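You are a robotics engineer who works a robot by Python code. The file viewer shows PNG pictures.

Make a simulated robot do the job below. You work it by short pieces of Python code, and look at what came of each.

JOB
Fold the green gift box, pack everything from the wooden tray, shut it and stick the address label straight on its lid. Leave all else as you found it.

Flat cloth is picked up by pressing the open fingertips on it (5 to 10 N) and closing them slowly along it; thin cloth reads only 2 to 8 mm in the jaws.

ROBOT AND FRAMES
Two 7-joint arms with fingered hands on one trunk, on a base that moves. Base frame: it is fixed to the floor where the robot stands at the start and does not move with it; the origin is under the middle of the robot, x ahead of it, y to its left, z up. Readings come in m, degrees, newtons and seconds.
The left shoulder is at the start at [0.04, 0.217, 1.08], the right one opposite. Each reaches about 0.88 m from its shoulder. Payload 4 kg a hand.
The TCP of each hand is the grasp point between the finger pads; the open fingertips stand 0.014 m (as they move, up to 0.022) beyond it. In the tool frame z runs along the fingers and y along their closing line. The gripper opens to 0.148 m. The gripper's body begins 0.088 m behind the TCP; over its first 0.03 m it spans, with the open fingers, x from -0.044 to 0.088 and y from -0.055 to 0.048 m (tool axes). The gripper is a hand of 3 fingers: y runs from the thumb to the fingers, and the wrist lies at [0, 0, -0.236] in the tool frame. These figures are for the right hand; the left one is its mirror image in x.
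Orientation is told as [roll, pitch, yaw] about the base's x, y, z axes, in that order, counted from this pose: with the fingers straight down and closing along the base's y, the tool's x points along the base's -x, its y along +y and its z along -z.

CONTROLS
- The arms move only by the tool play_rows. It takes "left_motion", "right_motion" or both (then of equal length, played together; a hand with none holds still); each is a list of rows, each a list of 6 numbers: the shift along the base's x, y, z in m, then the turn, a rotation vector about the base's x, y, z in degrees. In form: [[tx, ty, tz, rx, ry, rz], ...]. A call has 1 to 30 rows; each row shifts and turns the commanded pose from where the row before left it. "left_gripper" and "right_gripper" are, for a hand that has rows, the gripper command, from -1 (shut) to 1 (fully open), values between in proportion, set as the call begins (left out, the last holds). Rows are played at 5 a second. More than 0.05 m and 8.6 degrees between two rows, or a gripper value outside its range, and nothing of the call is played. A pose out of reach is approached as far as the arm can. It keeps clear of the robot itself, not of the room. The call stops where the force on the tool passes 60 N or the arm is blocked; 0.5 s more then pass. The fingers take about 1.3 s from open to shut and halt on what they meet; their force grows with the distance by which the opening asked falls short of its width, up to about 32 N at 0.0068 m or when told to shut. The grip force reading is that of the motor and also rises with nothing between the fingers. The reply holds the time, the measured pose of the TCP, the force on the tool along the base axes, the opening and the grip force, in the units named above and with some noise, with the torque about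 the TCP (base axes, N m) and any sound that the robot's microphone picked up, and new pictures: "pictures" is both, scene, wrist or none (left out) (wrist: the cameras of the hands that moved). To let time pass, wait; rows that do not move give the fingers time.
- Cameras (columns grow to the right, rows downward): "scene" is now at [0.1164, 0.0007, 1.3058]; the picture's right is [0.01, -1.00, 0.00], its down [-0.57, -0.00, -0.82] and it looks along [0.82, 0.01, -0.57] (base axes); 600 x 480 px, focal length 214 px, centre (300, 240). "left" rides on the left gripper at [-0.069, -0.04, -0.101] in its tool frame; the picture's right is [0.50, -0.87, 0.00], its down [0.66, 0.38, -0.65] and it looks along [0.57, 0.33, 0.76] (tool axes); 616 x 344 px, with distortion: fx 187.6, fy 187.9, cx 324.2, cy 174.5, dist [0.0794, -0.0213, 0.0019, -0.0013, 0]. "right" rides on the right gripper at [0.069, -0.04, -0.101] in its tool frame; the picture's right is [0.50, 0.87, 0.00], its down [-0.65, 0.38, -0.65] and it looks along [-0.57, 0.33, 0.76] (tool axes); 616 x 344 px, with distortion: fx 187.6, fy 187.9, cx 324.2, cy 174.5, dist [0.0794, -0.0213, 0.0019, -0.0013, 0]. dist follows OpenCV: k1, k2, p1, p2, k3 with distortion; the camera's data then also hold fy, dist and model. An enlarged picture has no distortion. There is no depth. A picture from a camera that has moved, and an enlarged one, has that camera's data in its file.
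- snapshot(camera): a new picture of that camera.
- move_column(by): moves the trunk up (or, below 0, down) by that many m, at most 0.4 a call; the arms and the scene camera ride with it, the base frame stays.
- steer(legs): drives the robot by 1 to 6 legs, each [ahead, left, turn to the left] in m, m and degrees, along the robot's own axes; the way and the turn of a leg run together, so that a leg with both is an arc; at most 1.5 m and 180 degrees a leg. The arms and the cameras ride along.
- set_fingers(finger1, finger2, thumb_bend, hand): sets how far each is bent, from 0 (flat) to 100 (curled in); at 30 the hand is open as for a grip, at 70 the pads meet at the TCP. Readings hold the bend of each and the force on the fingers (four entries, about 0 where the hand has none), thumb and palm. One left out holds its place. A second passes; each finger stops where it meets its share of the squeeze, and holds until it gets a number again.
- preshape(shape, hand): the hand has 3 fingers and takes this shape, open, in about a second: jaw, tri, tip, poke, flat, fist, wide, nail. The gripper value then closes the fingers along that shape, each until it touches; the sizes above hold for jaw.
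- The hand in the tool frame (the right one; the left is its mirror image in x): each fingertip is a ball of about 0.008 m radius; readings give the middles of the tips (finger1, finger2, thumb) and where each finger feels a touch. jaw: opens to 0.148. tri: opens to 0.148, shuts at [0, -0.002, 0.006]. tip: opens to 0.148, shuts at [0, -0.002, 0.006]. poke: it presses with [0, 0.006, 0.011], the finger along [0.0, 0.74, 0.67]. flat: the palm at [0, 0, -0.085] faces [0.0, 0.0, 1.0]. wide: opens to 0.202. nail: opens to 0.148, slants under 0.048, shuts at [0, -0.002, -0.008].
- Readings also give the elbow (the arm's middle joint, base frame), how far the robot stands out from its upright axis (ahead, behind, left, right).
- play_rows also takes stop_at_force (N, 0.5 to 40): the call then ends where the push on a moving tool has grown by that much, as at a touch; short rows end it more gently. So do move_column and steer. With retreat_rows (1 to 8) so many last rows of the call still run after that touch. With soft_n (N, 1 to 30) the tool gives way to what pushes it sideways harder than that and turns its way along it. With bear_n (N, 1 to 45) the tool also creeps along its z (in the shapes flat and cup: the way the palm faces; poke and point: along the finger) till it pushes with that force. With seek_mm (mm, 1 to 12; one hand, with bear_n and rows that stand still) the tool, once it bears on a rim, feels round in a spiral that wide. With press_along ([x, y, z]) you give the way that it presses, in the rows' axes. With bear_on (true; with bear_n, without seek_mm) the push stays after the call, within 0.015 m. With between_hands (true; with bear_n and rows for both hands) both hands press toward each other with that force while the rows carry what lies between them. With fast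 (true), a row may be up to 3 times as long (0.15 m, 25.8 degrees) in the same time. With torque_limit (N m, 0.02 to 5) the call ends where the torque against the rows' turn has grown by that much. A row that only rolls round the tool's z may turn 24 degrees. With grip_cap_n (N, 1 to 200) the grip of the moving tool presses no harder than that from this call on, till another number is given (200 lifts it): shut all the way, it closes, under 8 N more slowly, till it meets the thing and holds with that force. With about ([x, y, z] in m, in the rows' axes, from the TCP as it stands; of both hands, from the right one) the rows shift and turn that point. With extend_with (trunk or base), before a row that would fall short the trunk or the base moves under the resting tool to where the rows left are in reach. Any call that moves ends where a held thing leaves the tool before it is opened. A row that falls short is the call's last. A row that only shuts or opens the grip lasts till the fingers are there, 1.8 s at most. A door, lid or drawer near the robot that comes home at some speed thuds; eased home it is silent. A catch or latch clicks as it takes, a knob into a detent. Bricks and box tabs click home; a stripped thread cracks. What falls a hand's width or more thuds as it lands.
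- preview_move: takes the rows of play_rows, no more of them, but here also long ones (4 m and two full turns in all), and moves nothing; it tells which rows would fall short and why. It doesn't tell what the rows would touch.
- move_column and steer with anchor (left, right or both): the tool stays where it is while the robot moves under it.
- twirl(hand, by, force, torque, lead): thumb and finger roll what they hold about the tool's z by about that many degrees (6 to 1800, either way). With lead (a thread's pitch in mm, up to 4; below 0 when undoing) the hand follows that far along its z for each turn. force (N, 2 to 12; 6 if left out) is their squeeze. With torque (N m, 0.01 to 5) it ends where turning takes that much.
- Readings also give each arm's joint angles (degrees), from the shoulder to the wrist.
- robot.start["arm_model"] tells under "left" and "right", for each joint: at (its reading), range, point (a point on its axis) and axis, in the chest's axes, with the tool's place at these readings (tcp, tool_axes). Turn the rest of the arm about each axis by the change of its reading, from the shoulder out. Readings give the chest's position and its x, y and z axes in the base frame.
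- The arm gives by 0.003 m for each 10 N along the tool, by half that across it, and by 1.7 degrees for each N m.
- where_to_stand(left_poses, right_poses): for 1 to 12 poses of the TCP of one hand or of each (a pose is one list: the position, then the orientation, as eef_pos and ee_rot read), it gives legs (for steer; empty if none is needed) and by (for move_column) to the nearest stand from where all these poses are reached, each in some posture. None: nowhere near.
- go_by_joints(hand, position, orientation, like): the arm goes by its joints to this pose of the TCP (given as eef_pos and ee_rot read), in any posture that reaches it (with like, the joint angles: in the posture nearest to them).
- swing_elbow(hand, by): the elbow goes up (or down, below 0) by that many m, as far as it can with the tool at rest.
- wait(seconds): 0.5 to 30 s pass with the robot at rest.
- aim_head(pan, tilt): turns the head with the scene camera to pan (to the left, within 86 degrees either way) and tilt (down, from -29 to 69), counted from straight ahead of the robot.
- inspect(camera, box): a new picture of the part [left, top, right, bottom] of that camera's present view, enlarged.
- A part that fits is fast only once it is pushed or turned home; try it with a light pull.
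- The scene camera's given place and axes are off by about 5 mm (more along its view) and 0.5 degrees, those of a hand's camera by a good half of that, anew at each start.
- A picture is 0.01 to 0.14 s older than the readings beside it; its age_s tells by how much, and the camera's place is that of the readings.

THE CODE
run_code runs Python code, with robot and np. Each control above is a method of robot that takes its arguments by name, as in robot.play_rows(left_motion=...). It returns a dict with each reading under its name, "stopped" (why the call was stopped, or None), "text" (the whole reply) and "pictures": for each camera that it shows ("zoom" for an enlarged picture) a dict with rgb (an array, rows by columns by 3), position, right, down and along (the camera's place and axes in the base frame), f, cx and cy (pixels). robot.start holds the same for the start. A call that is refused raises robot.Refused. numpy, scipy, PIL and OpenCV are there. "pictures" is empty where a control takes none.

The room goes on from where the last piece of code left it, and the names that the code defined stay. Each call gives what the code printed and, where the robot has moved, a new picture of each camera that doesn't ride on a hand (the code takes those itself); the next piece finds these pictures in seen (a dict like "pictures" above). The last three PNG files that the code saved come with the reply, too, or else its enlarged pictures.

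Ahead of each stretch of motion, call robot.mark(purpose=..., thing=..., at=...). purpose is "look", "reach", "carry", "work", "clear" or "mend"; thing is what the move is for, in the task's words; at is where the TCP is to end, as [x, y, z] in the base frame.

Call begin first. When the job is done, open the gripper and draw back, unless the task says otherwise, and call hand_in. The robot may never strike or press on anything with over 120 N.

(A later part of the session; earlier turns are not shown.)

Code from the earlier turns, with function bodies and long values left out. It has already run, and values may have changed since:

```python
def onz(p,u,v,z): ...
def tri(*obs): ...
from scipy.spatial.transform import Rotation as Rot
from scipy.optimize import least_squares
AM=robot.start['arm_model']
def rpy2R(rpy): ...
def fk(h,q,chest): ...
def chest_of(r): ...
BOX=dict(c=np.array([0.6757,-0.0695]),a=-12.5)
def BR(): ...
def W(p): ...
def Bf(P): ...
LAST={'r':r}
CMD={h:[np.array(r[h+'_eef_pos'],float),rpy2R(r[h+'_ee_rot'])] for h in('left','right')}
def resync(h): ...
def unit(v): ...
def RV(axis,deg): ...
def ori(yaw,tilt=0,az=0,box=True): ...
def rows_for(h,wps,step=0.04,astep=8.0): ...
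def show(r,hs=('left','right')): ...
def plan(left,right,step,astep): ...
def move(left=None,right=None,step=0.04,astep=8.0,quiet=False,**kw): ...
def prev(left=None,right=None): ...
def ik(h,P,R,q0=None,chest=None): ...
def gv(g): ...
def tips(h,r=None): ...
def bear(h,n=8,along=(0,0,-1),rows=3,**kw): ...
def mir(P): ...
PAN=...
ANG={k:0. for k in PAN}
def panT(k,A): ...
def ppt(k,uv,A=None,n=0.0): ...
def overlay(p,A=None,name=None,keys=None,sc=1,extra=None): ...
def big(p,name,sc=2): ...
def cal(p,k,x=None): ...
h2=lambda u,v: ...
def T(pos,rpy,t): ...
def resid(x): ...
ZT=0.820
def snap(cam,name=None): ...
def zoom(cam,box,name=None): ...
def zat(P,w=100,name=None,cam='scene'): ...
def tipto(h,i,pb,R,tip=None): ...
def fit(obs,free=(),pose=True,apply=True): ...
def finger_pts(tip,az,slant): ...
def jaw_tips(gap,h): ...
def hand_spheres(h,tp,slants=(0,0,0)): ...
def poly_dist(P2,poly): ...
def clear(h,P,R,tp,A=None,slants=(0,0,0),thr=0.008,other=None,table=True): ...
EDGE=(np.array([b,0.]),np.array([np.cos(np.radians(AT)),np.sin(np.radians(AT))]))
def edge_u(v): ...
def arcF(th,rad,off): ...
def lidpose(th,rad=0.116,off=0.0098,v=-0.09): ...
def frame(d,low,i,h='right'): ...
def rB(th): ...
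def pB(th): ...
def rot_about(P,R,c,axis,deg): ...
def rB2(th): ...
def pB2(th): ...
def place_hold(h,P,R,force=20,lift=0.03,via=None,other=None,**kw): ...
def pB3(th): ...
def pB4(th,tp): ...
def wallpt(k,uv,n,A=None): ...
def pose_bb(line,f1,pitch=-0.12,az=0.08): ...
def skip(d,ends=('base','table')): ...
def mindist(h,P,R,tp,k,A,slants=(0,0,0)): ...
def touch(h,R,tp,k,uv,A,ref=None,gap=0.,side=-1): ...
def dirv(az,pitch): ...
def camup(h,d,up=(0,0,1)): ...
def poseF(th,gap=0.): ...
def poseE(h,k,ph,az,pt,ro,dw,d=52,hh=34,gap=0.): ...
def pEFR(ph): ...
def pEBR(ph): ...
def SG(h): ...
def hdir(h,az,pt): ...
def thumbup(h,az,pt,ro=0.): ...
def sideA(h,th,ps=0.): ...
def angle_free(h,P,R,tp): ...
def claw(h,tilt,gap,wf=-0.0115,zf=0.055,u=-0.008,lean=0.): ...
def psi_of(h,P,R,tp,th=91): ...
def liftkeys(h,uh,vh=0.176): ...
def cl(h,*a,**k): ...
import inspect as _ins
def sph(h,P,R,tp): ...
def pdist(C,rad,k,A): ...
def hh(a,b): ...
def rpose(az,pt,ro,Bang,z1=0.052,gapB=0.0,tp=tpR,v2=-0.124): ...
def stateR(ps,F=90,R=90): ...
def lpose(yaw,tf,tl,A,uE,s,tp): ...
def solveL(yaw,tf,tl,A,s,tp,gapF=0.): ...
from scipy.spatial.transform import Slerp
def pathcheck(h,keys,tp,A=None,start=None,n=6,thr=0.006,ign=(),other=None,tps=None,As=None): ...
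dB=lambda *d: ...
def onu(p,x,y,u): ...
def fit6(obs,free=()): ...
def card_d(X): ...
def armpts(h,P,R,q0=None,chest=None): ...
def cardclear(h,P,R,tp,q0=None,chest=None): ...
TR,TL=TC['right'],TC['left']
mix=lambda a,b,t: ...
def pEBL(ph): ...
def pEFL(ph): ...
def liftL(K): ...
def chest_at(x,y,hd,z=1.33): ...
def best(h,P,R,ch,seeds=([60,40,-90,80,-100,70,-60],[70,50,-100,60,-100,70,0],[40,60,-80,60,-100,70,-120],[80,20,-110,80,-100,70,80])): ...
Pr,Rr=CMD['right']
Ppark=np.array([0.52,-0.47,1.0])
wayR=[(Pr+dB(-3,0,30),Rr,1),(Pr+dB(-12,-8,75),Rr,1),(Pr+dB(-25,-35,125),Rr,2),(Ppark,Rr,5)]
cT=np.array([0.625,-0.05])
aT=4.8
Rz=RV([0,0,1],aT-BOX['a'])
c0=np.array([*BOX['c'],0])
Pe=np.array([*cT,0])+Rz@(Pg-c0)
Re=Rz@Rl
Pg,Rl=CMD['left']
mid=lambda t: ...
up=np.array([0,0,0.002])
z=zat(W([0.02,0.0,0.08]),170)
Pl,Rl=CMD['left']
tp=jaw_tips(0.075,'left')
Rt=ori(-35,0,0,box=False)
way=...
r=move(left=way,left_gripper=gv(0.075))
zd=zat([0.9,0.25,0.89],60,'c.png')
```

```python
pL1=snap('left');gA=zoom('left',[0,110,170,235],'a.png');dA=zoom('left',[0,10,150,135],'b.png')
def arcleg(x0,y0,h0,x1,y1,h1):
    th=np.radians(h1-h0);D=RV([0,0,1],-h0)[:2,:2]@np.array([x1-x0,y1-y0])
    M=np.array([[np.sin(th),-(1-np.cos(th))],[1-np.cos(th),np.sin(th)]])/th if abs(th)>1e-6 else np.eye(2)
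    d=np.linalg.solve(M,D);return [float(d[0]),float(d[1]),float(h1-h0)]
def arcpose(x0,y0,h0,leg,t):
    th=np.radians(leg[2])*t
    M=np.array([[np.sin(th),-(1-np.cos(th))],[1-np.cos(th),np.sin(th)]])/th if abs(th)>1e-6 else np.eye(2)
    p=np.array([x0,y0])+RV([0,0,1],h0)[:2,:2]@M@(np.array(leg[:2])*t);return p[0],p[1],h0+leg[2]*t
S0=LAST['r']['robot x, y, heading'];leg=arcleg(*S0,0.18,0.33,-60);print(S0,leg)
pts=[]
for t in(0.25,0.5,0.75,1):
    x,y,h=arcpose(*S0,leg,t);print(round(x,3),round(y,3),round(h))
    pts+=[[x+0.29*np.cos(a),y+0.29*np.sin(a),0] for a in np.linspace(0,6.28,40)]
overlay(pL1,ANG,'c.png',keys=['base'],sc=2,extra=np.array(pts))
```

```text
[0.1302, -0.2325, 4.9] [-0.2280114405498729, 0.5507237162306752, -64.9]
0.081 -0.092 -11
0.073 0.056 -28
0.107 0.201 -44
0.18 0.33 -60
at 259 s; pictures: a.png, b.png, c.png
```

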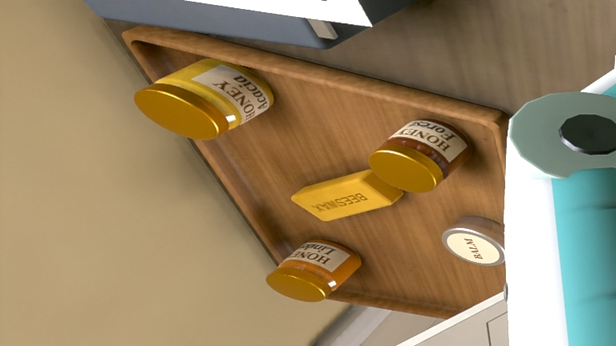

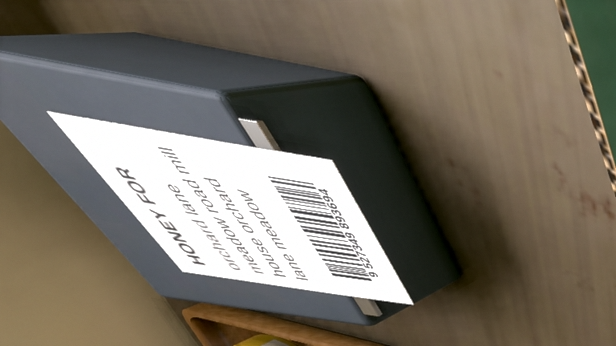

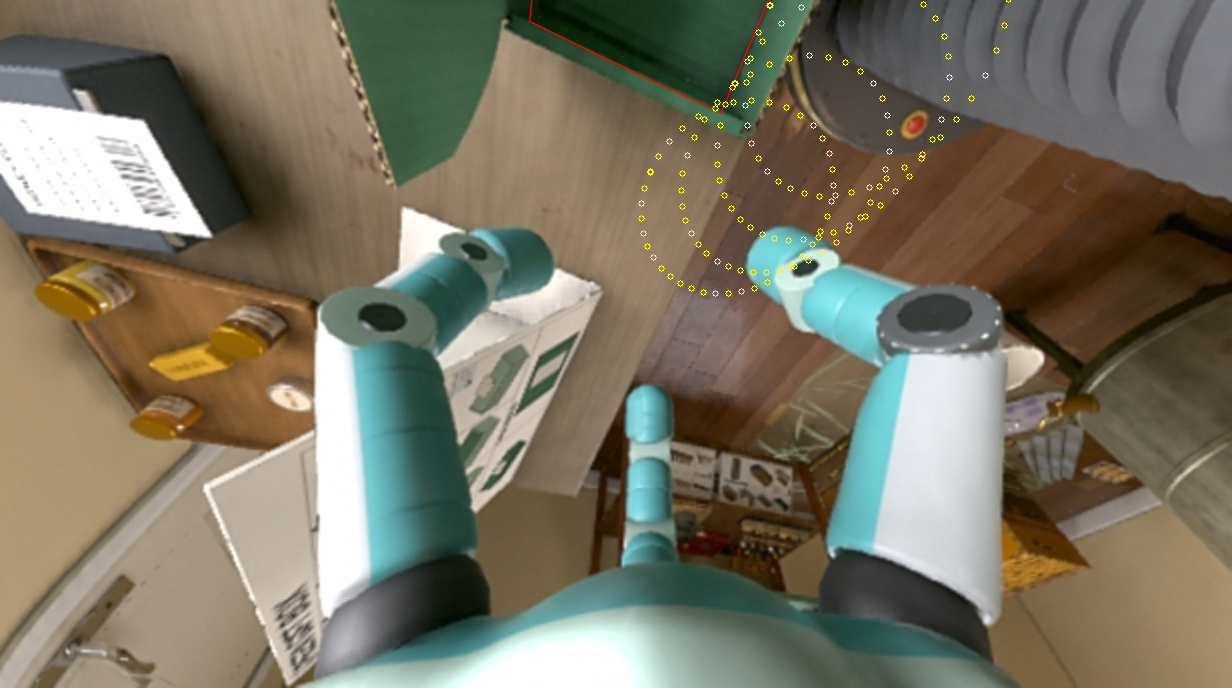

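```python
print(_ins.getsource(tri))
for nm,a,b in[('FR',(371,281),(332,160)),('BR',(396,110),(47,111)),('BL',(211,127),(183,272))]: print(nm,tri([(zd,*a),(dA,*b)]) if True else '')
for k,px,z in[('Acacia',(175,113),0.875),('Forest',(402,170),0.875),('Linden',(297,284),0.875),('tin',(474,245),0.845),('bar',(340,200),0.85)]: print(k,onz(gA,*px,z).round(3))
leg=arcleg(*S0,0.178,0.35,-60)
robot.mark(purpose='reach',thing='goods in the wooden tray',at=[0.66,0.10,1.16])
r=robot.move_column(by=0.085);LAST['r']=r;print(r['stopped'],r['left_eef_pos'],r['trunk travel left (down, up)'])
r=robot.steer(legs=[leg]);LAST['r']=r;resync('left');resync('right');show(r);print(r['robot x, y, heading'],r['chest position'])
r=robot.aim_head(pan=48,tilt=50);LAST['r']=r;big(snap('left'),'a.png');big(snap('scene'),'b.png')
```

```text
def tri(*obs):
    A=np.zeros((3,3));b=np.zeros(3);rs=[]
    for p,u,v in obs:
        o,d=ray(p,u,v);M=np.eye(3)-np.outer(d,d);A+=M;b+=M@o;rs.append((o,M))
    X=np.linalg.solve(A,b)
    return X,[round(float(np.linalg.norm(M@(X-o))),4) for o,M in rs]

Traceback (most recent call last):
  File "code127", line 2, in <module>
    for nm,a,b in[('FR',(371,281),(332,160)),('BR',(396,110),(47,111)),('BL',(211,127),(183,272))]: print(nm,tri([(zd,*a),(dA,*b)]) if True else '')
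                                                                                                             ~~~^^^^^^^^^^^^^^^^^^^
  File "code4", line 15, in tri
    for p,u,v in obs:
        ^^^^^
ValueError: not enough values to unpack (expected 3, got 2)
at 259 s; pictures: none, as the robot has not moved
```

```python
for nm,a,b in[('FR',(371,281),(332,160)),('BR',(396,110),(47,111)),('BL',(211,127),(183,272))]: print(nm,tri((zd,*a),(dA,*b)))
for k,px,z in[('Acacia',(175,113),0.875),('Forest',(402,170),0.875),('Linden',(297,284),0.875),('tin',(474,245),0.845),('bar',(340,200),0.85)]: print(k,onz(gA,*px,z).round(3))
leg=arcleg(*S0,0.178,0.35,-60)
robot.mark(purpose='reach',thing='goods in the wooden tray',at=[0.66,0.10,1.16])
r=robot.move_column(by=0.085);LAST['r']=r;print(r['stopped'],r['left_eef_pos'],r['trunk travel left (down, up)'])
r=robot.steer(legs=[leg]);LAST['r']=r;resync('left');resync('right');show(r);print(r['robot x, y, heading'],r['chest position'])
r=robot.aim_head(pan=48,tilt=50);LAST['r']=r;big(snap('left'),'a.png');big(snap('scene'),'b.png')
```

```text
FR (array([0.8849, 0.2175, 0.8819]), [0.001, 0.001])
BR (array([1.048 , 0.2774, 0.8462]), [0.0005, 0.0005])
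BL (array([0.944 , 0.2969, 0.9104]), [0.0015, 0.0015])
Acacia [0.999 0.429 0.875]
Forest [0.875 0.424 0.875]
Linden [0.98  0.615 0.875]
tin [0.859 0.54  0.845]
bar [0.947 0.516 0.85 ]
None [0.5859, 0.1025, 1.1524] [-0.497, 0.009]
t 264.8 stopped: None
  > cut short: leg 1
left box mm [ 60.4 119.9 333.9] W [0.6752 0.0745 1.1539] err [0. 0. 0.] rot [0.0, 0.2, -99.1] F(box) [-0.2  0.8 -0.1] gap 0.0752 gf 0.0 ff [0.1, 0.0, 0.0, 0.1, 0.1, 0.0]
   q [123.4, 48.1, -127.1, 103.8, -97.3, 89.3, -110.0] elbow [0.719, 0.3503, 1.4554]
right box mm [-494.9  -19.8  252.6] W [ 0.1335 -0.1111  1.0726] err [0. 0. 0.] rot [-17.4, 10.4, 157.0] F(box) [-0.1  0.7  0.7] gap 0.0 gf 13.7 ff [0.1, 0.1, 0.0, 0.0, 0.1, 0.0]
   q [107.9, 69.3, -118.1, 125.9, -97.5, 73.6, -98.3] elbow [-0.2009, -0.1039, 1.3609]
[0.1753, 0.338, -59.3] [0.1764, 0.3331, 1.3252]
at 266 s; pictures: scene, a.png, b.png
```

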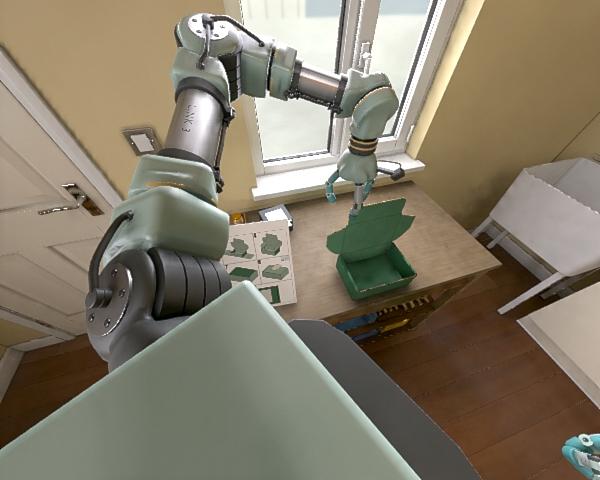

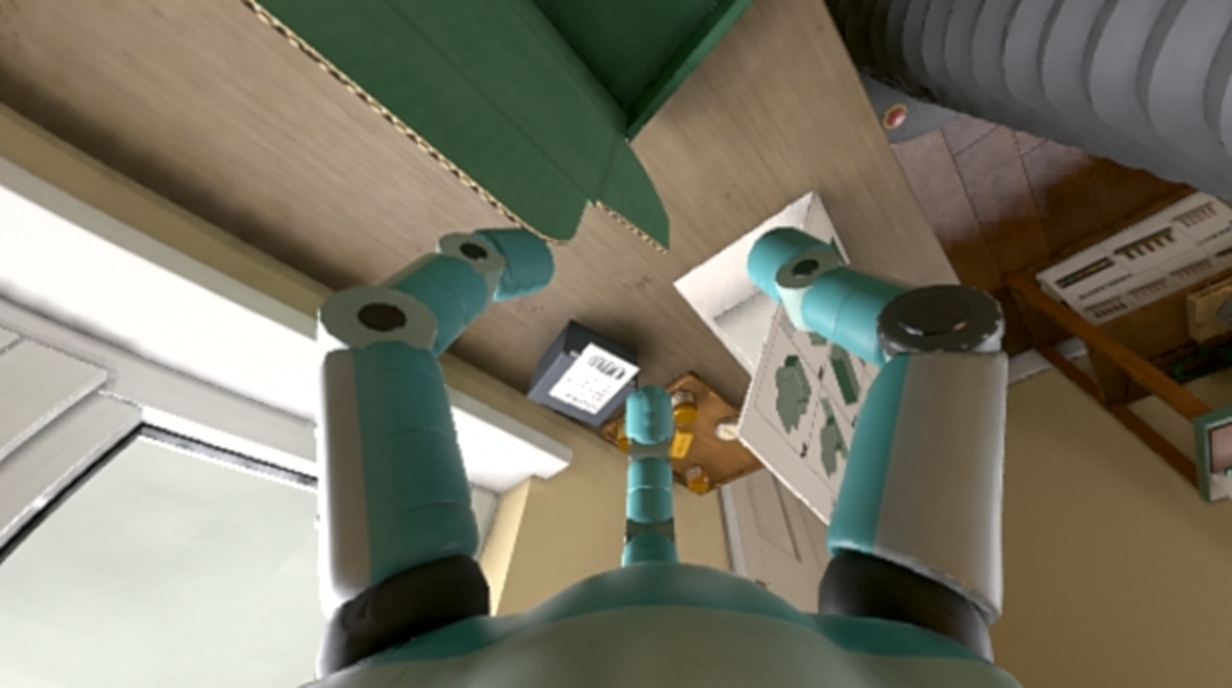

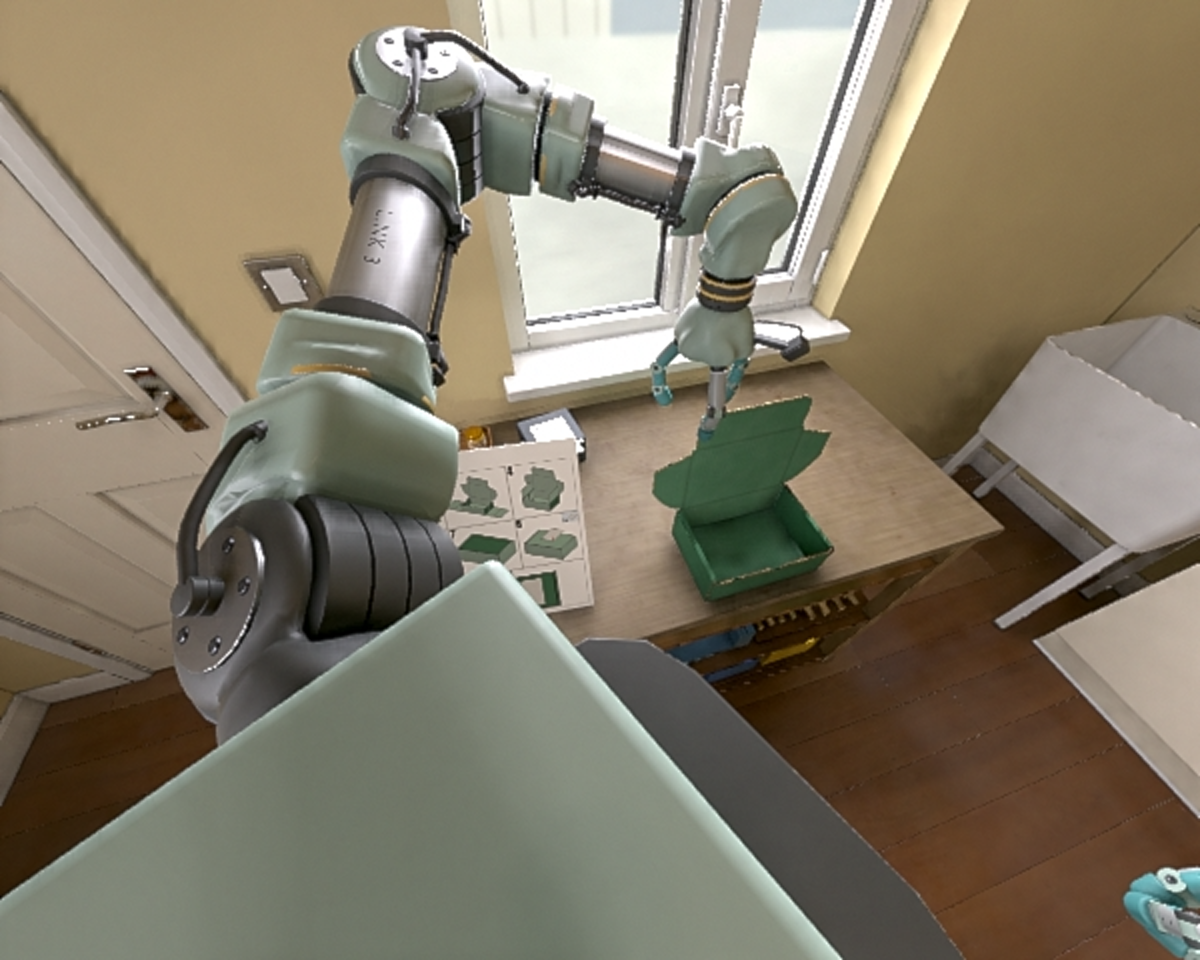

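```python
gB=zoom('left',[290,180,400,255],'a.png');dB2=zoom('left',[255,150,335,220],'b.png');zb=zat(W([0.0,0.0,0.08]),125,'c.png')
print(gB['position'],gA['position'])
```

```text
[0.625  0.016  1.2592] [0.6191 0.0289 1.1736]
at 266 s; pictures: a.png, b.png, c.png
```

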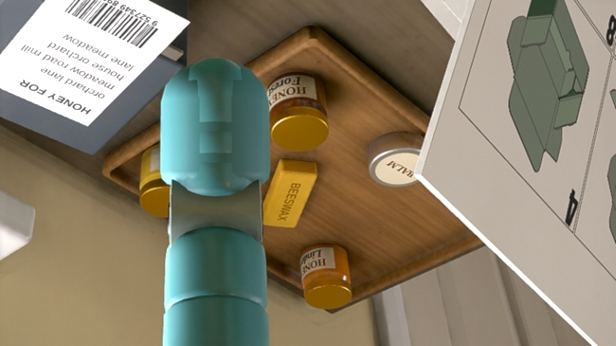

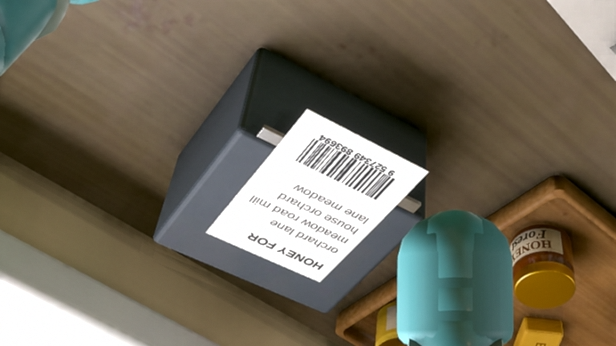

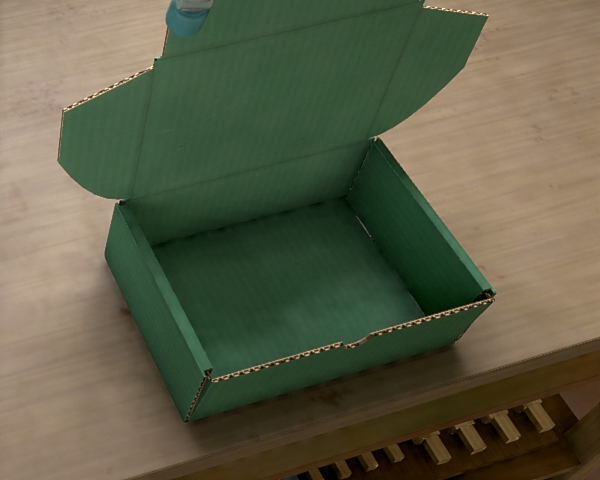

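```python
fit([(zb,'F',(-147,110.5),(212,379)),(zb,'F',(-147,-110.5),(492,298)),(zb,'base',(-75,114.5),(184,419)),(zb,'base',(-75,-114.5),(456,341)),(zb,'lid',(290,102),(155,59)),(zb,'flL',(261.5,166),(63,110)),(zb,'flR',(261.5,-166),(488,15)),(zb,'B',(146.5,-110.5),(375,138)),(zb,'B',(146.5,110.5),(122,201))],free=('F','B','lid'))
pL2=snap('left');zs=zoom('scene',[215,165,315,245],'a.png');zs2=zoom('left',[220,190,320,270],'b.png')
print('label by hand cam z=.904',[onz(dB2,*p,0.904).round(4) for p in[(307,109),(428,172),(320,282),(206,233)]])
print('label by hand cam A z=.904',[onz(dA,*p,0.904).round(4) for p in[(332,160),(413,304),(183,272),(47,111)]])
print('disp foot',onz(dB2,261,49,ZT).round(3),onz(dA,360,77,ZT).round(3),onz(dA,461,272,ZT).round(3))
```

```text
pose [ 0.6232 -0.0516] 4.81 {'F': 85.6, 'B': 89.9, 'lid': -4.5} res mm [0.4 1.3 1.2 0.6 0.8 0.7 0.4 0.3 0.9]
label by hand cam z=.904 [array([0.8671, 0.2044, 0.904 ]), array([0.8485, 0.2757, 0.904 ]), array([0.9555, 0.3044, 0.904 ]), array([0.975 , 0.2334, 0.904 ])]
label by hand cam A z=.904 [array([0.8644, 0.2042, 0.904 ]), array([0.8458, 0.2752, 0.904 ]), array([0.9539, 0.3054, 0.904 ]), array([0.9729, 0.2336, 0.904 ])]
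disp foot [0.913 0.199 0.82 ] [0.914 0.2   0.82 ] [0.88  0.308 0.82 ]
at 266 s; pictures: a.png, b.png
```

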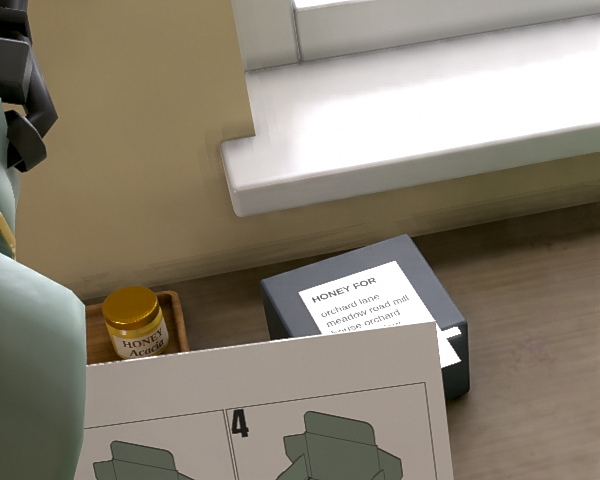

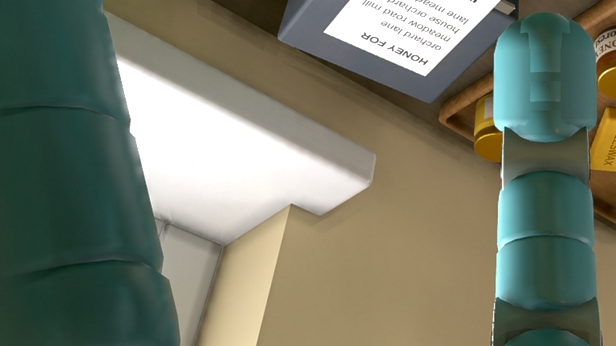

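```python
print('sill top front corner',tri((zs,233,191),(zs2,371,184)))
print('sill top at wall',tri((zs,221,142),(zs2,320,216)))
print('sill bottom front corner',tri((zs,238,216),(zs2,376,153)))
print('reveal',tri((zs,255,136),(zs2,291,204)))
print('label BL',tri((zs,299,293),(dB2,320,282),(dA,183,272),(zd,211,127)))
print('label BR',tri((zs,397,261),(dB2,206,233),(dA,47,111),(zd,396,110)))
print('label FR',tri((zs,461,361),(dB2,307,109),(dA,332,160),(zd,371,281)))
print('disp BL',tri((zs,262,283),(dB2,326,312)),'disp BR',tri((zs,408,236),(dB2,156,238)))
print('card TR',tri((zs,435,323),(gB,416,175)))
print('Acacia top',tri((zs,130,305),(gA,175,113)))
print('bench back',onz(zs,200,277,ZT).round(3),onz(zs,560,212,ZT).round(3))
X,_=tri((zs,130,305),(gA,175,113));print('lid dia',np.linalg.norm(onz(zs,102,308,X[2])-onz(zs,158,302,X[2])))
print('jar foot',onz(zs,140,362,0.826).round(3))
```

```text
sill top front corner (array([1.0477, 0.3473, 0.9269]), [0.0004, 0.0004])
sill top at wall (array([1.1082, 0.3524, 0.9275]), [0.0001, 0.0001])
sill bottom front corner (array([1.0488, 0.3475, 0.9013]), [0.0005, 0.0005])
reveal (array([1.1089, 0.3261, 0.9291]), [0.0005, 0.0005])
label BL (array([0.9618, 0.3106, 0.8964]), [0.0008, 0.0006, 0.0018, 0.0014])
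label BR (array([0.9805, 0.2369, 0.897 ]), [0.0006, 0.001, 0.0016, 0.0019])
label FR (array([0.8725, 0.2087, 0.8945]), [0.0006, 0.001, 0.0014, 0.0016])
disp BL (array([0.9823, 0.3363, 0.8927]), [0.001, 0.001]) disp BR (array([1.0101, 0.224 , 0.8938]), [0.0003, 0.0003])
card TR (array([0.7212, 0.2433, 1.0836]), [0.0014, 0.0014])
Acacia top (array([1.0048, 0.4358, 0.869 ]), [0.0011, 0.0011])
bench back [1.08  0.389 0.82 ] [1.101 0.083 0.82 ]
lid dia 0.040990203974824974
jar foot [0.986 0.438 0.826]
at 266 s; pictures: none, as the robot has not moved
```

```python
C0=np.array([0.568,0.242,0.822]);Ct=np.array([0.724,0.243,1.084]);Cu=unit(Ct-C0);Cl=np.linalg.norm(Ct-C0);Cv=unit(np.array([-0.04,1,0.])-Cu*(Cu@np.array([-0.04,1,0.])))
def obox_d(X,c,ang,half):
    Q=np.abs((np.atleast_2d(X)-c)@RV([0,0,1],ang))-half;return np.linalg.norm(np.maximum(Q,0),axis=1)+np.minimum(Q.max(1),0)
def cyl_d(X,c,r,z0,z1):
    X=np.atleast_2d(X);a=np.hypot(X[:,0]-c[0],X[:,1]-c[1])-r;b=np.maximum(z0-X[:,2],X[:,2]-z1);return np.hypot(np.maximum(a,0),np.maximum(b,0))+np.minimum(np.maximum(a,b),0)
OBS={'card':card_d,'disp':lambda X:obox_d(X,[0.9465,0.267,0.857],15,[0.053,0.058,0.039]),'label':lambda X:obox_d(X,[0.917,0.259,0.896],15,[0.057,0.038,0.001]),
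'sill':lambda X:obox_d(X,[1.117,-0.1,0.914],4.8,[0.032,0.453,0.014]),'wall':lambda X:(np.array([1.108,0.35])-np.atleast_2d(X)[:,:2])@EDGE[1]}
GOODS={'Forest':dict(c=[0.879,0.428],r=0.022,z=(0.826,0.869)),'Acacia':dict(c=[1.005,0.436],r=0.022,z=(0.826,0.869)),'Linden':dict(c=[0.987,0.626],r=0.022,z=(0.826,0.869)),'tin':dict(c=[0.86,0.543],r=0.025,z=(0.826,0.843)),'bar':dict(c=[0.953,0.523],half=[0.036,0.017],a=50,z=(0.826,0.845))}
def good_d(g,X): return cyl_d(X,g['c'],g['r'],*g['z']) if 'r' in g else obox_d(X,[*g['c'],sum(g['z'])/2],g['a'],[*g['half'],(g['z'][1]-g['z'][0])/2])
def env(h,P,R,tp,q0=None,thr=0.02,ex=(),box=True,extra=None,A=None):
    n,C,rad=sph(h,P,R,tp);q,e,fa,ua=armpts(h,P,R,q0)
    wr=P-R[:,2]*0.236
    n=n+['fore']*10+['upper']*8+['wrist'];C=np.r_[C,fa,ua,[P-R[:,2]*0.26]];rad=np.r_[rad,[0.058]*10,[0.07]*8,0.06]
    if extra is not None: n=n+['held']*len(extra[0]);C=np.r_[C,extra[0]@R.T+P];rad=np.r_[rad,extra[1]]
    out={}
    def add(k,d):
        i=d.argmin()
        if d[i]<thr: out[n[i]+'-'+k]=int(round(d[i]*1000))
    for k,f in OBS.items():
        if k not in ex: add(k,f(C)-rad)
    for k,g in GOODS.items():
        if k not in ex: add(k,good_d(g,C)-rad)
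    if box:
        for k in PAN:
            if k not in ex and k[0]!='e': add(k,pdist(C,rad,k,A or {}))
    return out,q,e
def envpath(h,keys,tp,start=None,n=5,thr=0.02,ex=(),extra=None,q=None,A=None):
    p,R=start or CMD[h]
    for j,k in enumerate(keys):
        P,Q=np.asarray(k[0]),(k[1] if k[1] is not None else R);sl=Slerp([0,1],Rot.from_matrix([R,Q]));out={};em=0
        for t in np.linspace(0,1,n+1)[1:]:
            o,q,e=env(h,p+(P-p)*t,sl(t).as_matrix(),tp,q,thr,ex,extra=extra,A=A);em=max(em,e)
            for kk,v in o.items(): out[kk]=min(out.get(kk,99),v)
        print(j,P.round(3),out,'q',q.round().astype(int).tolist(),'elb',fk(h,q,chest_of(LAST['r']))[2][3].round(2),'e',round(em*1000,1));p,R=P,Q
    return q
wo=lambda y,t=0,az=0:ori(y,t,az,box=False)
tp=jaw_tips(0.075,'left')
way=[(np.array([0.78,0.18,1.15]),wo(-82)),(np.array([0.86,0.33,1.11]),wo(-62)),(np.array([0.885,0.46,1.0]),wo(-42))]
envpath('left',way,tp,thr=0.05);prev(left=way)
```

```text
0 [0.78 0.18 1.15] {'f1tip-tuck': 40} q [131, 64, -136, 99, -104, 96, -115] elb [0.73 0.45 1.43] e 0.0
1 [0.86 0.33 1.11] {} q [144, 88, -143, 94, -124, 111, -124] elb [0.71 0.57 1.34] e 0.0
2 [0.885 0.46  1.   ] {} q [140, 108, -138, 86, -139, 110, -124] elb [0.66 0.63 1.24] e 0.0
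every row is in reach
left fingertips at the last pose, as now bent (base frame): [[0.93, 0.453, 0.994], [0.871, 0.505, 0.994], [0.854, 0.428, 0.994]]
at 266 s; pictures: scene
```

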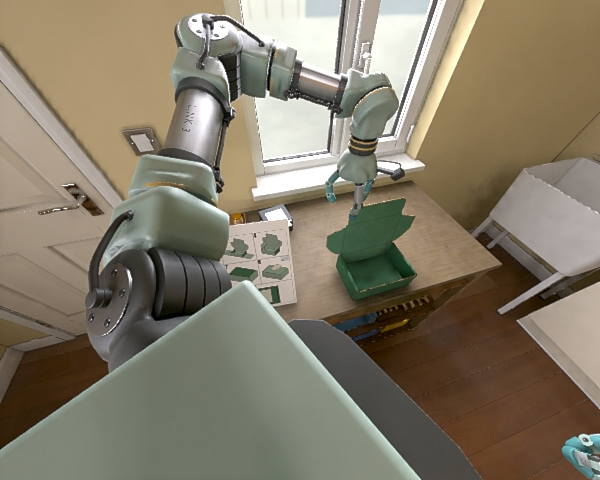

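```python
robot.mark(purpose='reach',thing='goods in the wooden tray',at=[float(x) for x in way[-1][0]])
r=move(left=way);print(env('left',*CMD['left'],tp,thr=0.1))
pT=snap('left');big(pT,'a.png')
```

```text
t 270.6 stopped: None
  > left joints allow a turn about the tool's z of: [60.0, -310.0]
left box mm [304.  489.  179.7] W [0.8851 0.4612 0.9997] err [ 0.1  1.2 -0.3] rot [-0.2, -0.2, -42.0] F(box) [-0.1  0.6 -0.5] gap 0.0753 gf 0.0 ff [0.0, 0.0, 0.0, 0.0, 0.0, 0.0]
   q [121.0, 103.9, -127.9, 87.1, -126.6, 98.1, -116.7] elbow [0.6679, 0.6378, 1.2803]
({}, array([ 121.3768,  102.5494, -129.3375,   86.2759, -125.7132,   97.3848,
       -115.8777]), np.float64(5.33043107621817e-07))
at 271 s; pictures: scene, a.png
```

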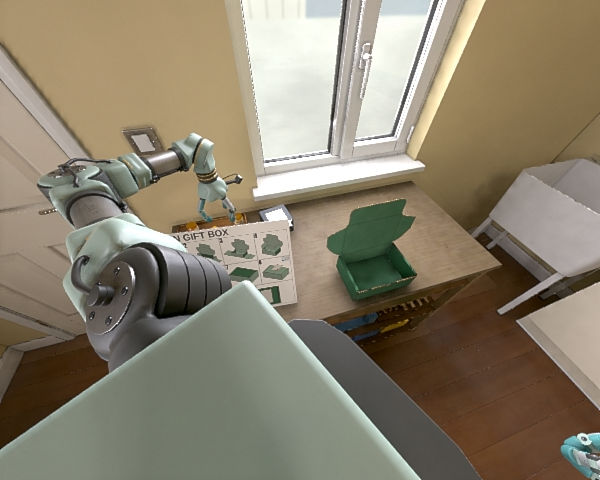

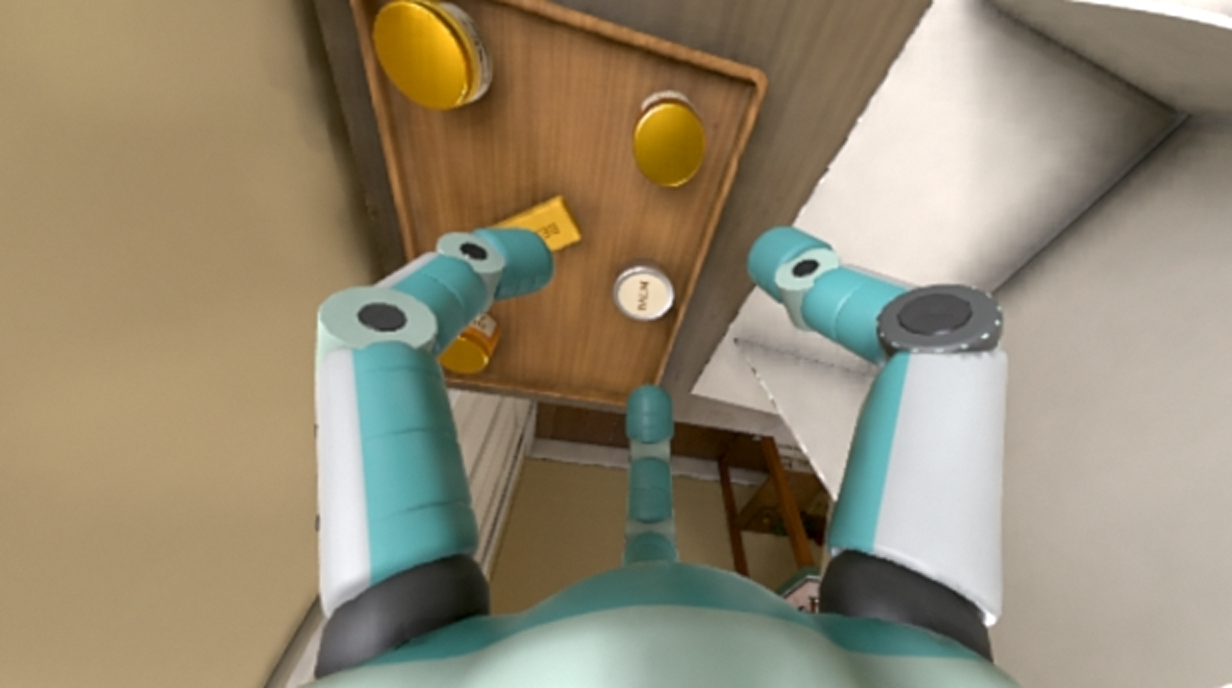

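```python
t1=zoom('left',[235,85,355,175],'a.png');t2=zoom('left',[175,0,385,110],'b.png');t3=zoom('scene',[165,195,255,255],'c.png');t4=zoom('left',[205,140,285,205])
```

```text
at 271 s; pictures: a.png, b.png, c.png
```

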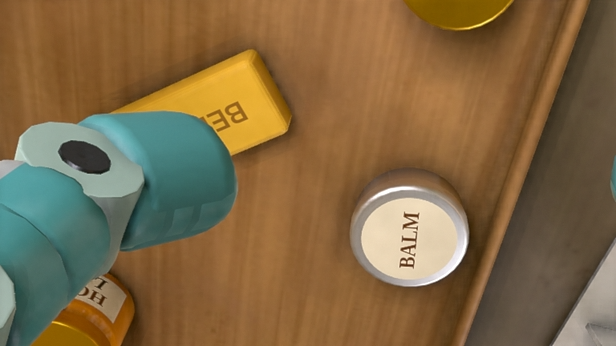

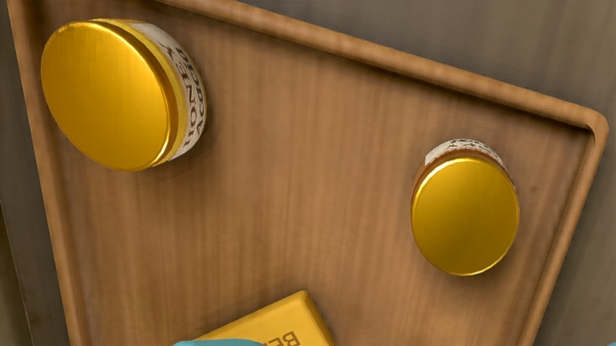

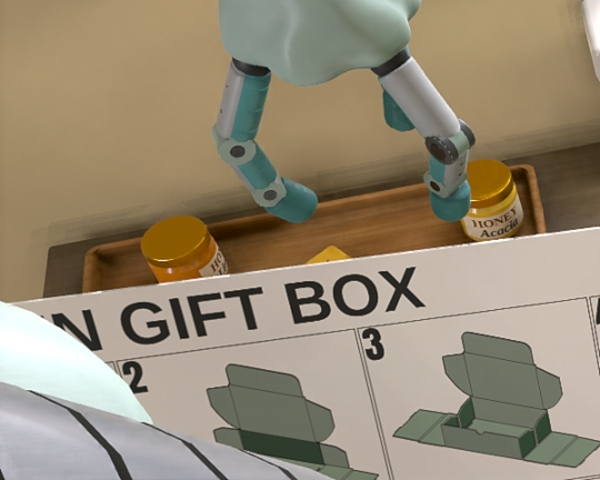

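```python
def circ(p,px,z):
    X=np.array([onz(p,*q,z)[:2] for q in px]);A=np.c_[2*X,np.ones(len(X))];s=np.linalg.lstsq(A,(X**2).sum(1),rcond=None)[0];return s[:2].round(4),round(2*np.sqrt(s[2]+s[0]**2+s[1]**2),4)
print('tin',tri((t1,410,241),(gA,474,246),(gB,398,167)))
print('Forest',tri((t2,465,217),(gA,402,170),(gB,299,133),(dB2,545,288)))
print('Acacia',tri((t2,103,96),(gA,175,113),(zs,130,305),(t3,487,176)))
print('Linden',tri((t3,173,236),(gA,297,284),(gB,328,296)))
print('bar top corners',tri((t1,249,56),(gB,279,169)),tri((t1,284,129),(gB,316,174)))
print('tray corner',tri((t2,604,116),(gB,313,27)))
for z in(0.866,0.869,0.872): print(z,circ(t2,[(412,212),(465,158),(519,210),(465,275)],z),circ(t2,[(41,65),(80,22),(170,120),(130,170)],z))
for z in(0.84,0.843,0.846): print(z,circ(t1,[(351,237),(409,187),(468,237),(409,287)],z),[onz(gB,*p,z).round(3)[:2] for p in[(279,169),(316,174),(298,227),(264,223)]],[onz(t1,*p,z).round(3)[:2] for p in[(249,56),(284,129),(113,112),(233,154)]])
```

```text
tin (array([0.8617, 0.5458, 0.8418]), [0.0019, 0.001, 0.0028])
Forest (array([0.8812, 0.4338, 0.8667]), [0.0001, 0.0009, 0.0007, 0.0009])
Acacia (array([1.0062, 0.435 , 0.869 ]), [0.0023, 0.0012, 0.0023, 0.0035])
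Linden (array([0.9917, 0.6327, 0.8658]), [0.0011, 0.0006, 0.0011])
bar top corners (array([0.9392, 0.494 , 0.8355]), [0.0013, 0.0013]) (array([0.9213, 0.5181, 0.8349]), [0.0006, 0.0006])
tray corner (array([0.8358, 0.3905, 0.8248]), [0.0002, 0.0002])
0.866 (array([0.8807, 0.435 ]), np.float64(0.0403)) (array([1.0081, 0.4384]), np.float64(0.0405))
0.869 (array([0.881 , 0.4344]), np.float64(0.0398)) (array([1.0068, 0.4378]), np.float64(0.0399))
0.872 (array([0.8814, 0.4338]), np.float64(0.0393)) (array([1.0056, 0.4371]), np.float64(0.0394))
0.84 (array([0.8606, 0.5481]), np.float64(0.0493)) [array([0.937, 0.488]), array([0.918, 0.511]), array([0.971, 0.562]), array([0.99 , 0.539])] [array([0.938, 0.493]), array([0.921, 0.516]), array([0.982, 0.529]), array([0.937, 0.532])]
0.843 (array([0.8612, 0.5463]), np.float64(0.0488)) [array([0.934, 0.485]), array([0.916, 0.508]), array([0.969, 0.558]), array([0.987, 0.536])] [array([0.937, 0.492]), array([0.921, 0.515]), array([0.982, 0.528]), array([0.937, 0.531])]
0.846 (array([0.8617, 0.5445]), np.float64(0.0482)) [array([0.932, 0.481]), array([0.914, 0.504]), array([0.966, 0.554]), array([0.984, 0.532])] [array([0.937, 0.491]), array([0.92 , 0.513]), array([0.981, 0.526]), array([0.937, 0.529])]
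at 271 s; pictures: none, as the robot has not moved
```

```python
from scipy.interpolate import CubicSpline,PchipInterpolator
GOODS={'Forest':dict(c=[0.881,0.4345],r=0.0215,z=(0.825,0.867)),'Acacia':dict(c=[1.007,0.4375],r=0.0215,z=(0.825,0.867)),'Linden':dict(c=[0.991,0.632],r=0.0215,z=(0.825,0.867)),'tin':dict(c=[0.8612,0.5468],r=0.0245,z=(0.825,0.842)),'bar':dict(c=[0.957,0.531],half=[0.038,0.017],a=43,z=(0.825,0.837))}
def flow(h,wps,step=0.042,astep=7.5,start=None,ease=(1,1),Rs=None):
    """smooth path through waypoints (P,R); returns one key per row"""
    p0,Ra=start or CMD[h];P=np.array([p0]+[w[0] for w in wps],float);Rr=[Ra]
    for w in wps: Rr.append(w[1] if w[1] is not None else Rr[-1])
    ang=[np.degrees(Rot.from_matrix(b@a.T).magnitude()) for a,b in zip(Rr[:-1],Rr[1:])]
    d=np.maximum(np.maximum(np.linalg.norm(np.diff(P,axis=0),axis=1)/step,np.array(ang)/astep),1e-3);s=np.r_[0,np.cumsum(d)]
    cs=PchipInterpolator(s,P);sl=Slerp(s,Rot.from_matrix(Rr))
    for n in range(max(2,int(np.ceil(s[-1]))),200):
        w=np.ones(n)
        if ease[0] and n>3: w[0]=0.45;w[1]=0.8
        if ease[1] and n>3: w[-1]=0.3;w[-2]=min(w[-2],0.65)
        t=np.clip(np.cumsum(w)/w.sum()*s[-1],0,s[-1]);X=cs(t)
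        if w.max()/w.sum()*s[-1]<=1.02 and np.linalg.norm(np.diff(np.r_[[p0],X],axis=0),axis=1).max()<0.049: break
    return [(x,sl(tt).as_matrix(),1) for x,tt in zip(X,t)]
def envflow(h,keys,tp,thr=0.02,ex=(),extra=None,A=None,q=None):
    out={};em=0;qs=[]
    for j,k in enumerate(keys):
        o,q,e=env(h,k[0],k[1],tp,q,thr,ex,extra=extra,A=A);em=max(em,e);qs.append(q)
        for kk,v in o.items():
            if v<out.get(kk,(99,))[0]: out[kk]=(v,j)
    print(len(keys),'rows',out,'ik err',round(em*1000,1),'q end',q.round().astype(int).tolist(),'q7 range',int(np.min(qs,0)[6]),int(np.max(qs,0)[6]));return q
def prevf(**k):
    kk={h:[(x[0],x[1]) for x in v[::2]+v[-1:]] for h,v in k.items()};print(robot.preview_move(**{h+'_motion':rows_for(h,v,0.3,60)[0] for h,v in kk.items()})['text'].split('\n')[0])
Rg=wo(-26);Pg=np.array([0.8612,0.5468,0.8415]);tp=jaw_tips(0.064,'left')
ks=flow('left',[(Pg+[0.003,-0.02,0.10],wo(-31)),(Pg+[0,0,0.04],Rg),(Pg+[0,0,0.012],Rg)])
envflow('left',ks+[(Pg,Rg)],tp,thr=0.04);prevf(left=ks+[(Pg,Rg)])
for nm,pb,yaw,g,z in[('tin',(-0.026,0.038),-30,0.058,0.0195),('bar',(-0.03,-0.036),90,0.042,0.0175)]:
    P=W([*pb,z]);print(nm,env('left',P,ori(yaw),jaw_tips(g,'left'),[90,30,-120,70,-110,70,-30],thr=0.02))
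```

```text
8 rows {'fore-card': (-34, 7), 'f2tip-tin': (7, 7), 'f1tip-bar': (26, 7)} ik err 0.0 q end [150, 126, -147, 72, -148, 95, -119] q7 range -119 -107
every row is in reach
tin ({'f1tip-base': 3, 'th1-F': 13, 'f21-L': 14, 'f21-Ls': 10, 'f21-Li': 6}, array([  77.0922,   25.0942, -118.4168,   76.4114, -112.1099,   64.0699,
        -17.4552]), np.float64(2.0512960930873184e-06))
bar ({'f1tip-base': 1, 'f11-F': 12, 'f21-Rs': 18, 'f21-Ri': 14}, array([  70.7308,   14.156 , -105.5694,   50.9826, -113.2072,   73.9839,
         83.4882]), np.float64(1.1254898878439027e-05))
at 271 s; pictures: scene
```

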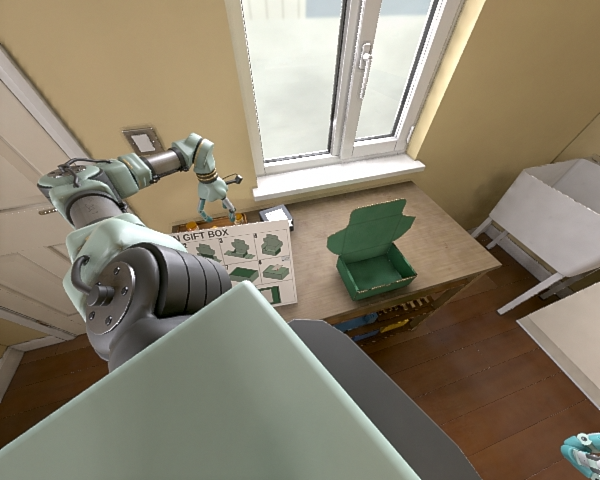

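```python
def ik_el(h,P,R,zel,q0=None,chest=None):
    chest=chest or chest_of(LAST['r']);q0=np.array(LAST['r'][h+'_joint angles'] if q0 is None else q0,float);lo,hi=np.array(AM[h]['range']).T
    def f(q):
        p,Rq,pts=fk(h,q,chest);return np.r_[(p-P)*300,Rot.from_matrix(Rq@R.T).as_rotvec()*60,(pts[3][2]-zel)*10,(q-q0)*0.0002]
    s=least_squares(f,np.clip(q0,lo+1e-3,hi-1e-3),bounds=(lo,hi));p,Rq,pts=fk(h,s.x,chest);return s.x,np.linalg.norm(p-P),pts
def forecard(el,wr): return int(1000*(card_d(np.array([wr+(np.array(el)-wr)*t for t in np.linspace(0,1,20)])).min()-0.058))
for nm,P,R in[('tin',Pg,Rg),('tin tilt',Pg,wo(-26,8,185)),('Forest',np.array([0.881,0.4345,0.858]),wo(-50)),('bar',np.array([0.957,0.531,0.84]),wo(43)),('Acacia',np.array([1.007,0.4375,0.858]),wo(-50,9,5)),('Linden',np.array([0.991,0.632,0.858]),wo(-40,14,20))]:
    print(nm)
    for zel in(1.18,1.24,1.30,1.4):
        q,e,pts=ik_el('left',P,R,zel);print('   ',pts[3].round(3),q.round().astype(int).tolist(),round(e*1000,1),'card',forecard(pts[3],pts[5]),forecard(pts[4],pts[5]))
```

```text
tin
    [0.701 0.594 1.301] [86, 90, -147, 72, -71, 39, -100] 0.0 card 55 62
    [0.701 0.594 1.301] [86, 90, -147, 72, -71, 39, -100] 0.0 card 55 62
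    [0.701 0.594 1.301] [86, 90, -147, 72, -71, 39, -100] 0.0 card 55 62
    [0.72  0.558 1.318] [-66, 98, -9, 73, -45, 29, -111] 0.3 card 62 70
tin tilt
    [0.646 0.624 1.18 ] [-27, 64, 18, 61, -129, 91, -121] 0.0 card 0 -2
    [0.678 0.614 1.24 ] [-31, 77, -5, 61, -96, 70, -114] 0.0 card 40 47
    [0.717 0.56  1.291] [78, 84, -147, 61, -50, 49, -122] 0.0 card 72 83
    [0.717 0.56  1.291] [78, 84, -147, 61, -50, 49, -122] 0.1 card 72 83
Forest
    [0.667 0.593 1.18 ] [-13, 66, 4, 74, -136, 88, -123] 0.0 card 9 8
    [0.696 0.584 1.24 ] [-7, 78, -23, 74, -113, 69, -113] 0.0 card 49 55
    [0.725 0.541 1.3  ] [86, 82, -139, 74, -83, 47, -109] 0.0 card 76 85
    [0.728 0.535 1.305] [92, 81, -147, 74, -80, 44, -110] 0.0 card 78 86
bar
    [0.698 0.529 1.18 ] [14, 65, -15, 28, -125, 82, -65] 0.0 card 20 28
    [0.727 0.489 1.228] [59, 68, -147, 28, -21, 59, -73] 0.0 card 65 86
    [0.727 0.49  1.23 ] [59, 69, -147, 29, -21, 59, -72] 0.2 card 65 87
    [0.727 0.49  1.231] [60, 69, -147, 30, -21, 58, -72] 0.6 card 67 88
Acacia
    [0.71  0.484 1.18 ] [28, 62, -24, 32, -135, 77, -143] 0.0 card 27 40
    [0.735 0.456 1.24 ] [66, 66, -131, 32, -51, 51, -142] 0.0 card 80 100
    [0.737 0.445 1.245] [71, 64, -147, 32, -35, 49, -146] 0.1 card 84 105
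    [0.737 0.445 1.246] [71, 64, -147, 33, -36, 48, -146] 0.4 card 85 105
Linden
    [0.676 0.577 1.18 ] [-6, 66, 13, 30, -132, 69, -148] 0.0 card 15 12
    [0.714 0.543 1.24 ] [45, 77, -128, 30, -23, 43, -156] 0.0 card 66 85
    [0.717 0.536 1.241] [52, 76, -143, 31, -11, 42, -160] 0.2 card 68 88
    [0.718 0.536 1.243] [52, 76, -143, 31, -11, 42, -160] 0.5 card 69 88
at 271 s; pictures: none, as the robot has not moved
```

```python
def elb():
    r=LAST['r'];P=np.array(r['left_eef_pos']);R=rpy2R(r['left_ee_rot']);el=r['left_elbow'];c=forecard(el,P-R[:,2]*0.236);print('elbow',el,'card clearance',c);return el[2]
robot.mark(purpose='reach',thing='balm tin',at=[float(x) for x in Pg])
ks=flow('left',[(Pg+[0.004,-0.025,0.12],wo(-32)),(Pg+[0,0,0.085],Rg)],ease=(1,0))
r=move(left=ks,left_gripper=gv(0.064));elb()
```

```text
t 271.8 stopped: None
  > left joints allow a turn about the tool's z of: [70.0, -300.0]
left box mm [286.7 576.  104.6] W [0.8605 0.5464 0.9246] err [-0.7 -0.4 -1.9] rot [-0.2, 0.0, -26.3] F(box) [-0.1  1.   0. ] gap 0.0646 gf 0.0 ff [0.0, 0.0, 0.0, 0.0, 0.0, 0.0]
   q [120.7, 114.5, -132.2, 84.2, -127.3, 89.5, -107.6] elbow [0.6198, 0.6801, 1.2412]
elbow [0.6198, 0.6801, 1.2412] card clearance 56
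at 272 s; pictures: scene
```

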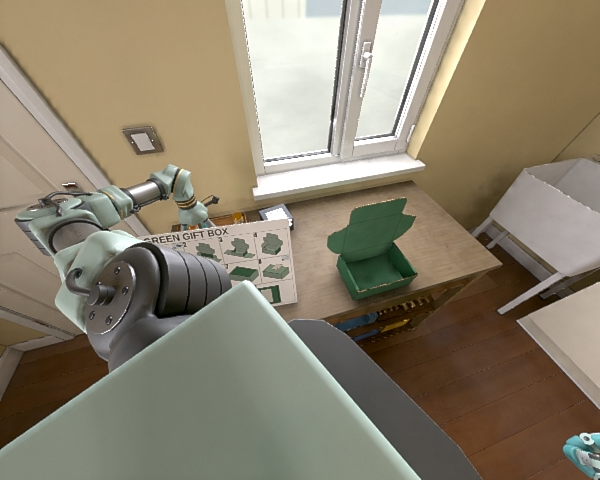

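```python
r=robot.swing_elbow(hand='left',by=0.09);LAST['r']=r;show(r,['left']);elb()
t5=zoom('left',[260,95,390,190],'a.png')
im=overlay(t5,ANG,'b.png',keys=[],extra=np.array([[0.8612+0.0245*np.cos(a),0.5468+0.0245*np.sin(a),0.842] for a in np.linspace(0,6.28,24)]))
```

```text
t 273.6 stopped: None
left box mm [284.8 577.5 105.7] W [0.8585 0.5478 0.9257] err [-2.7  1.  -0.8] rot [-0.2, 0.0, -26.2] F(box) [-0.2 -0.3 -0.1] gap 0.0646 gf 0.0 ff [0.1, 0.0, 0.1, 0.0, 0.0, 0.0]
   q [76.2, 104.5, -114.4, 84.4, -97.8, 61.7, -97.5] elbow [0.6553, 0.6564, 1.3279]
elbow [0.6553, 0.6564, 1.3279] card clearance 90
at 274 s; pictures: scene, a.png, b.png
```

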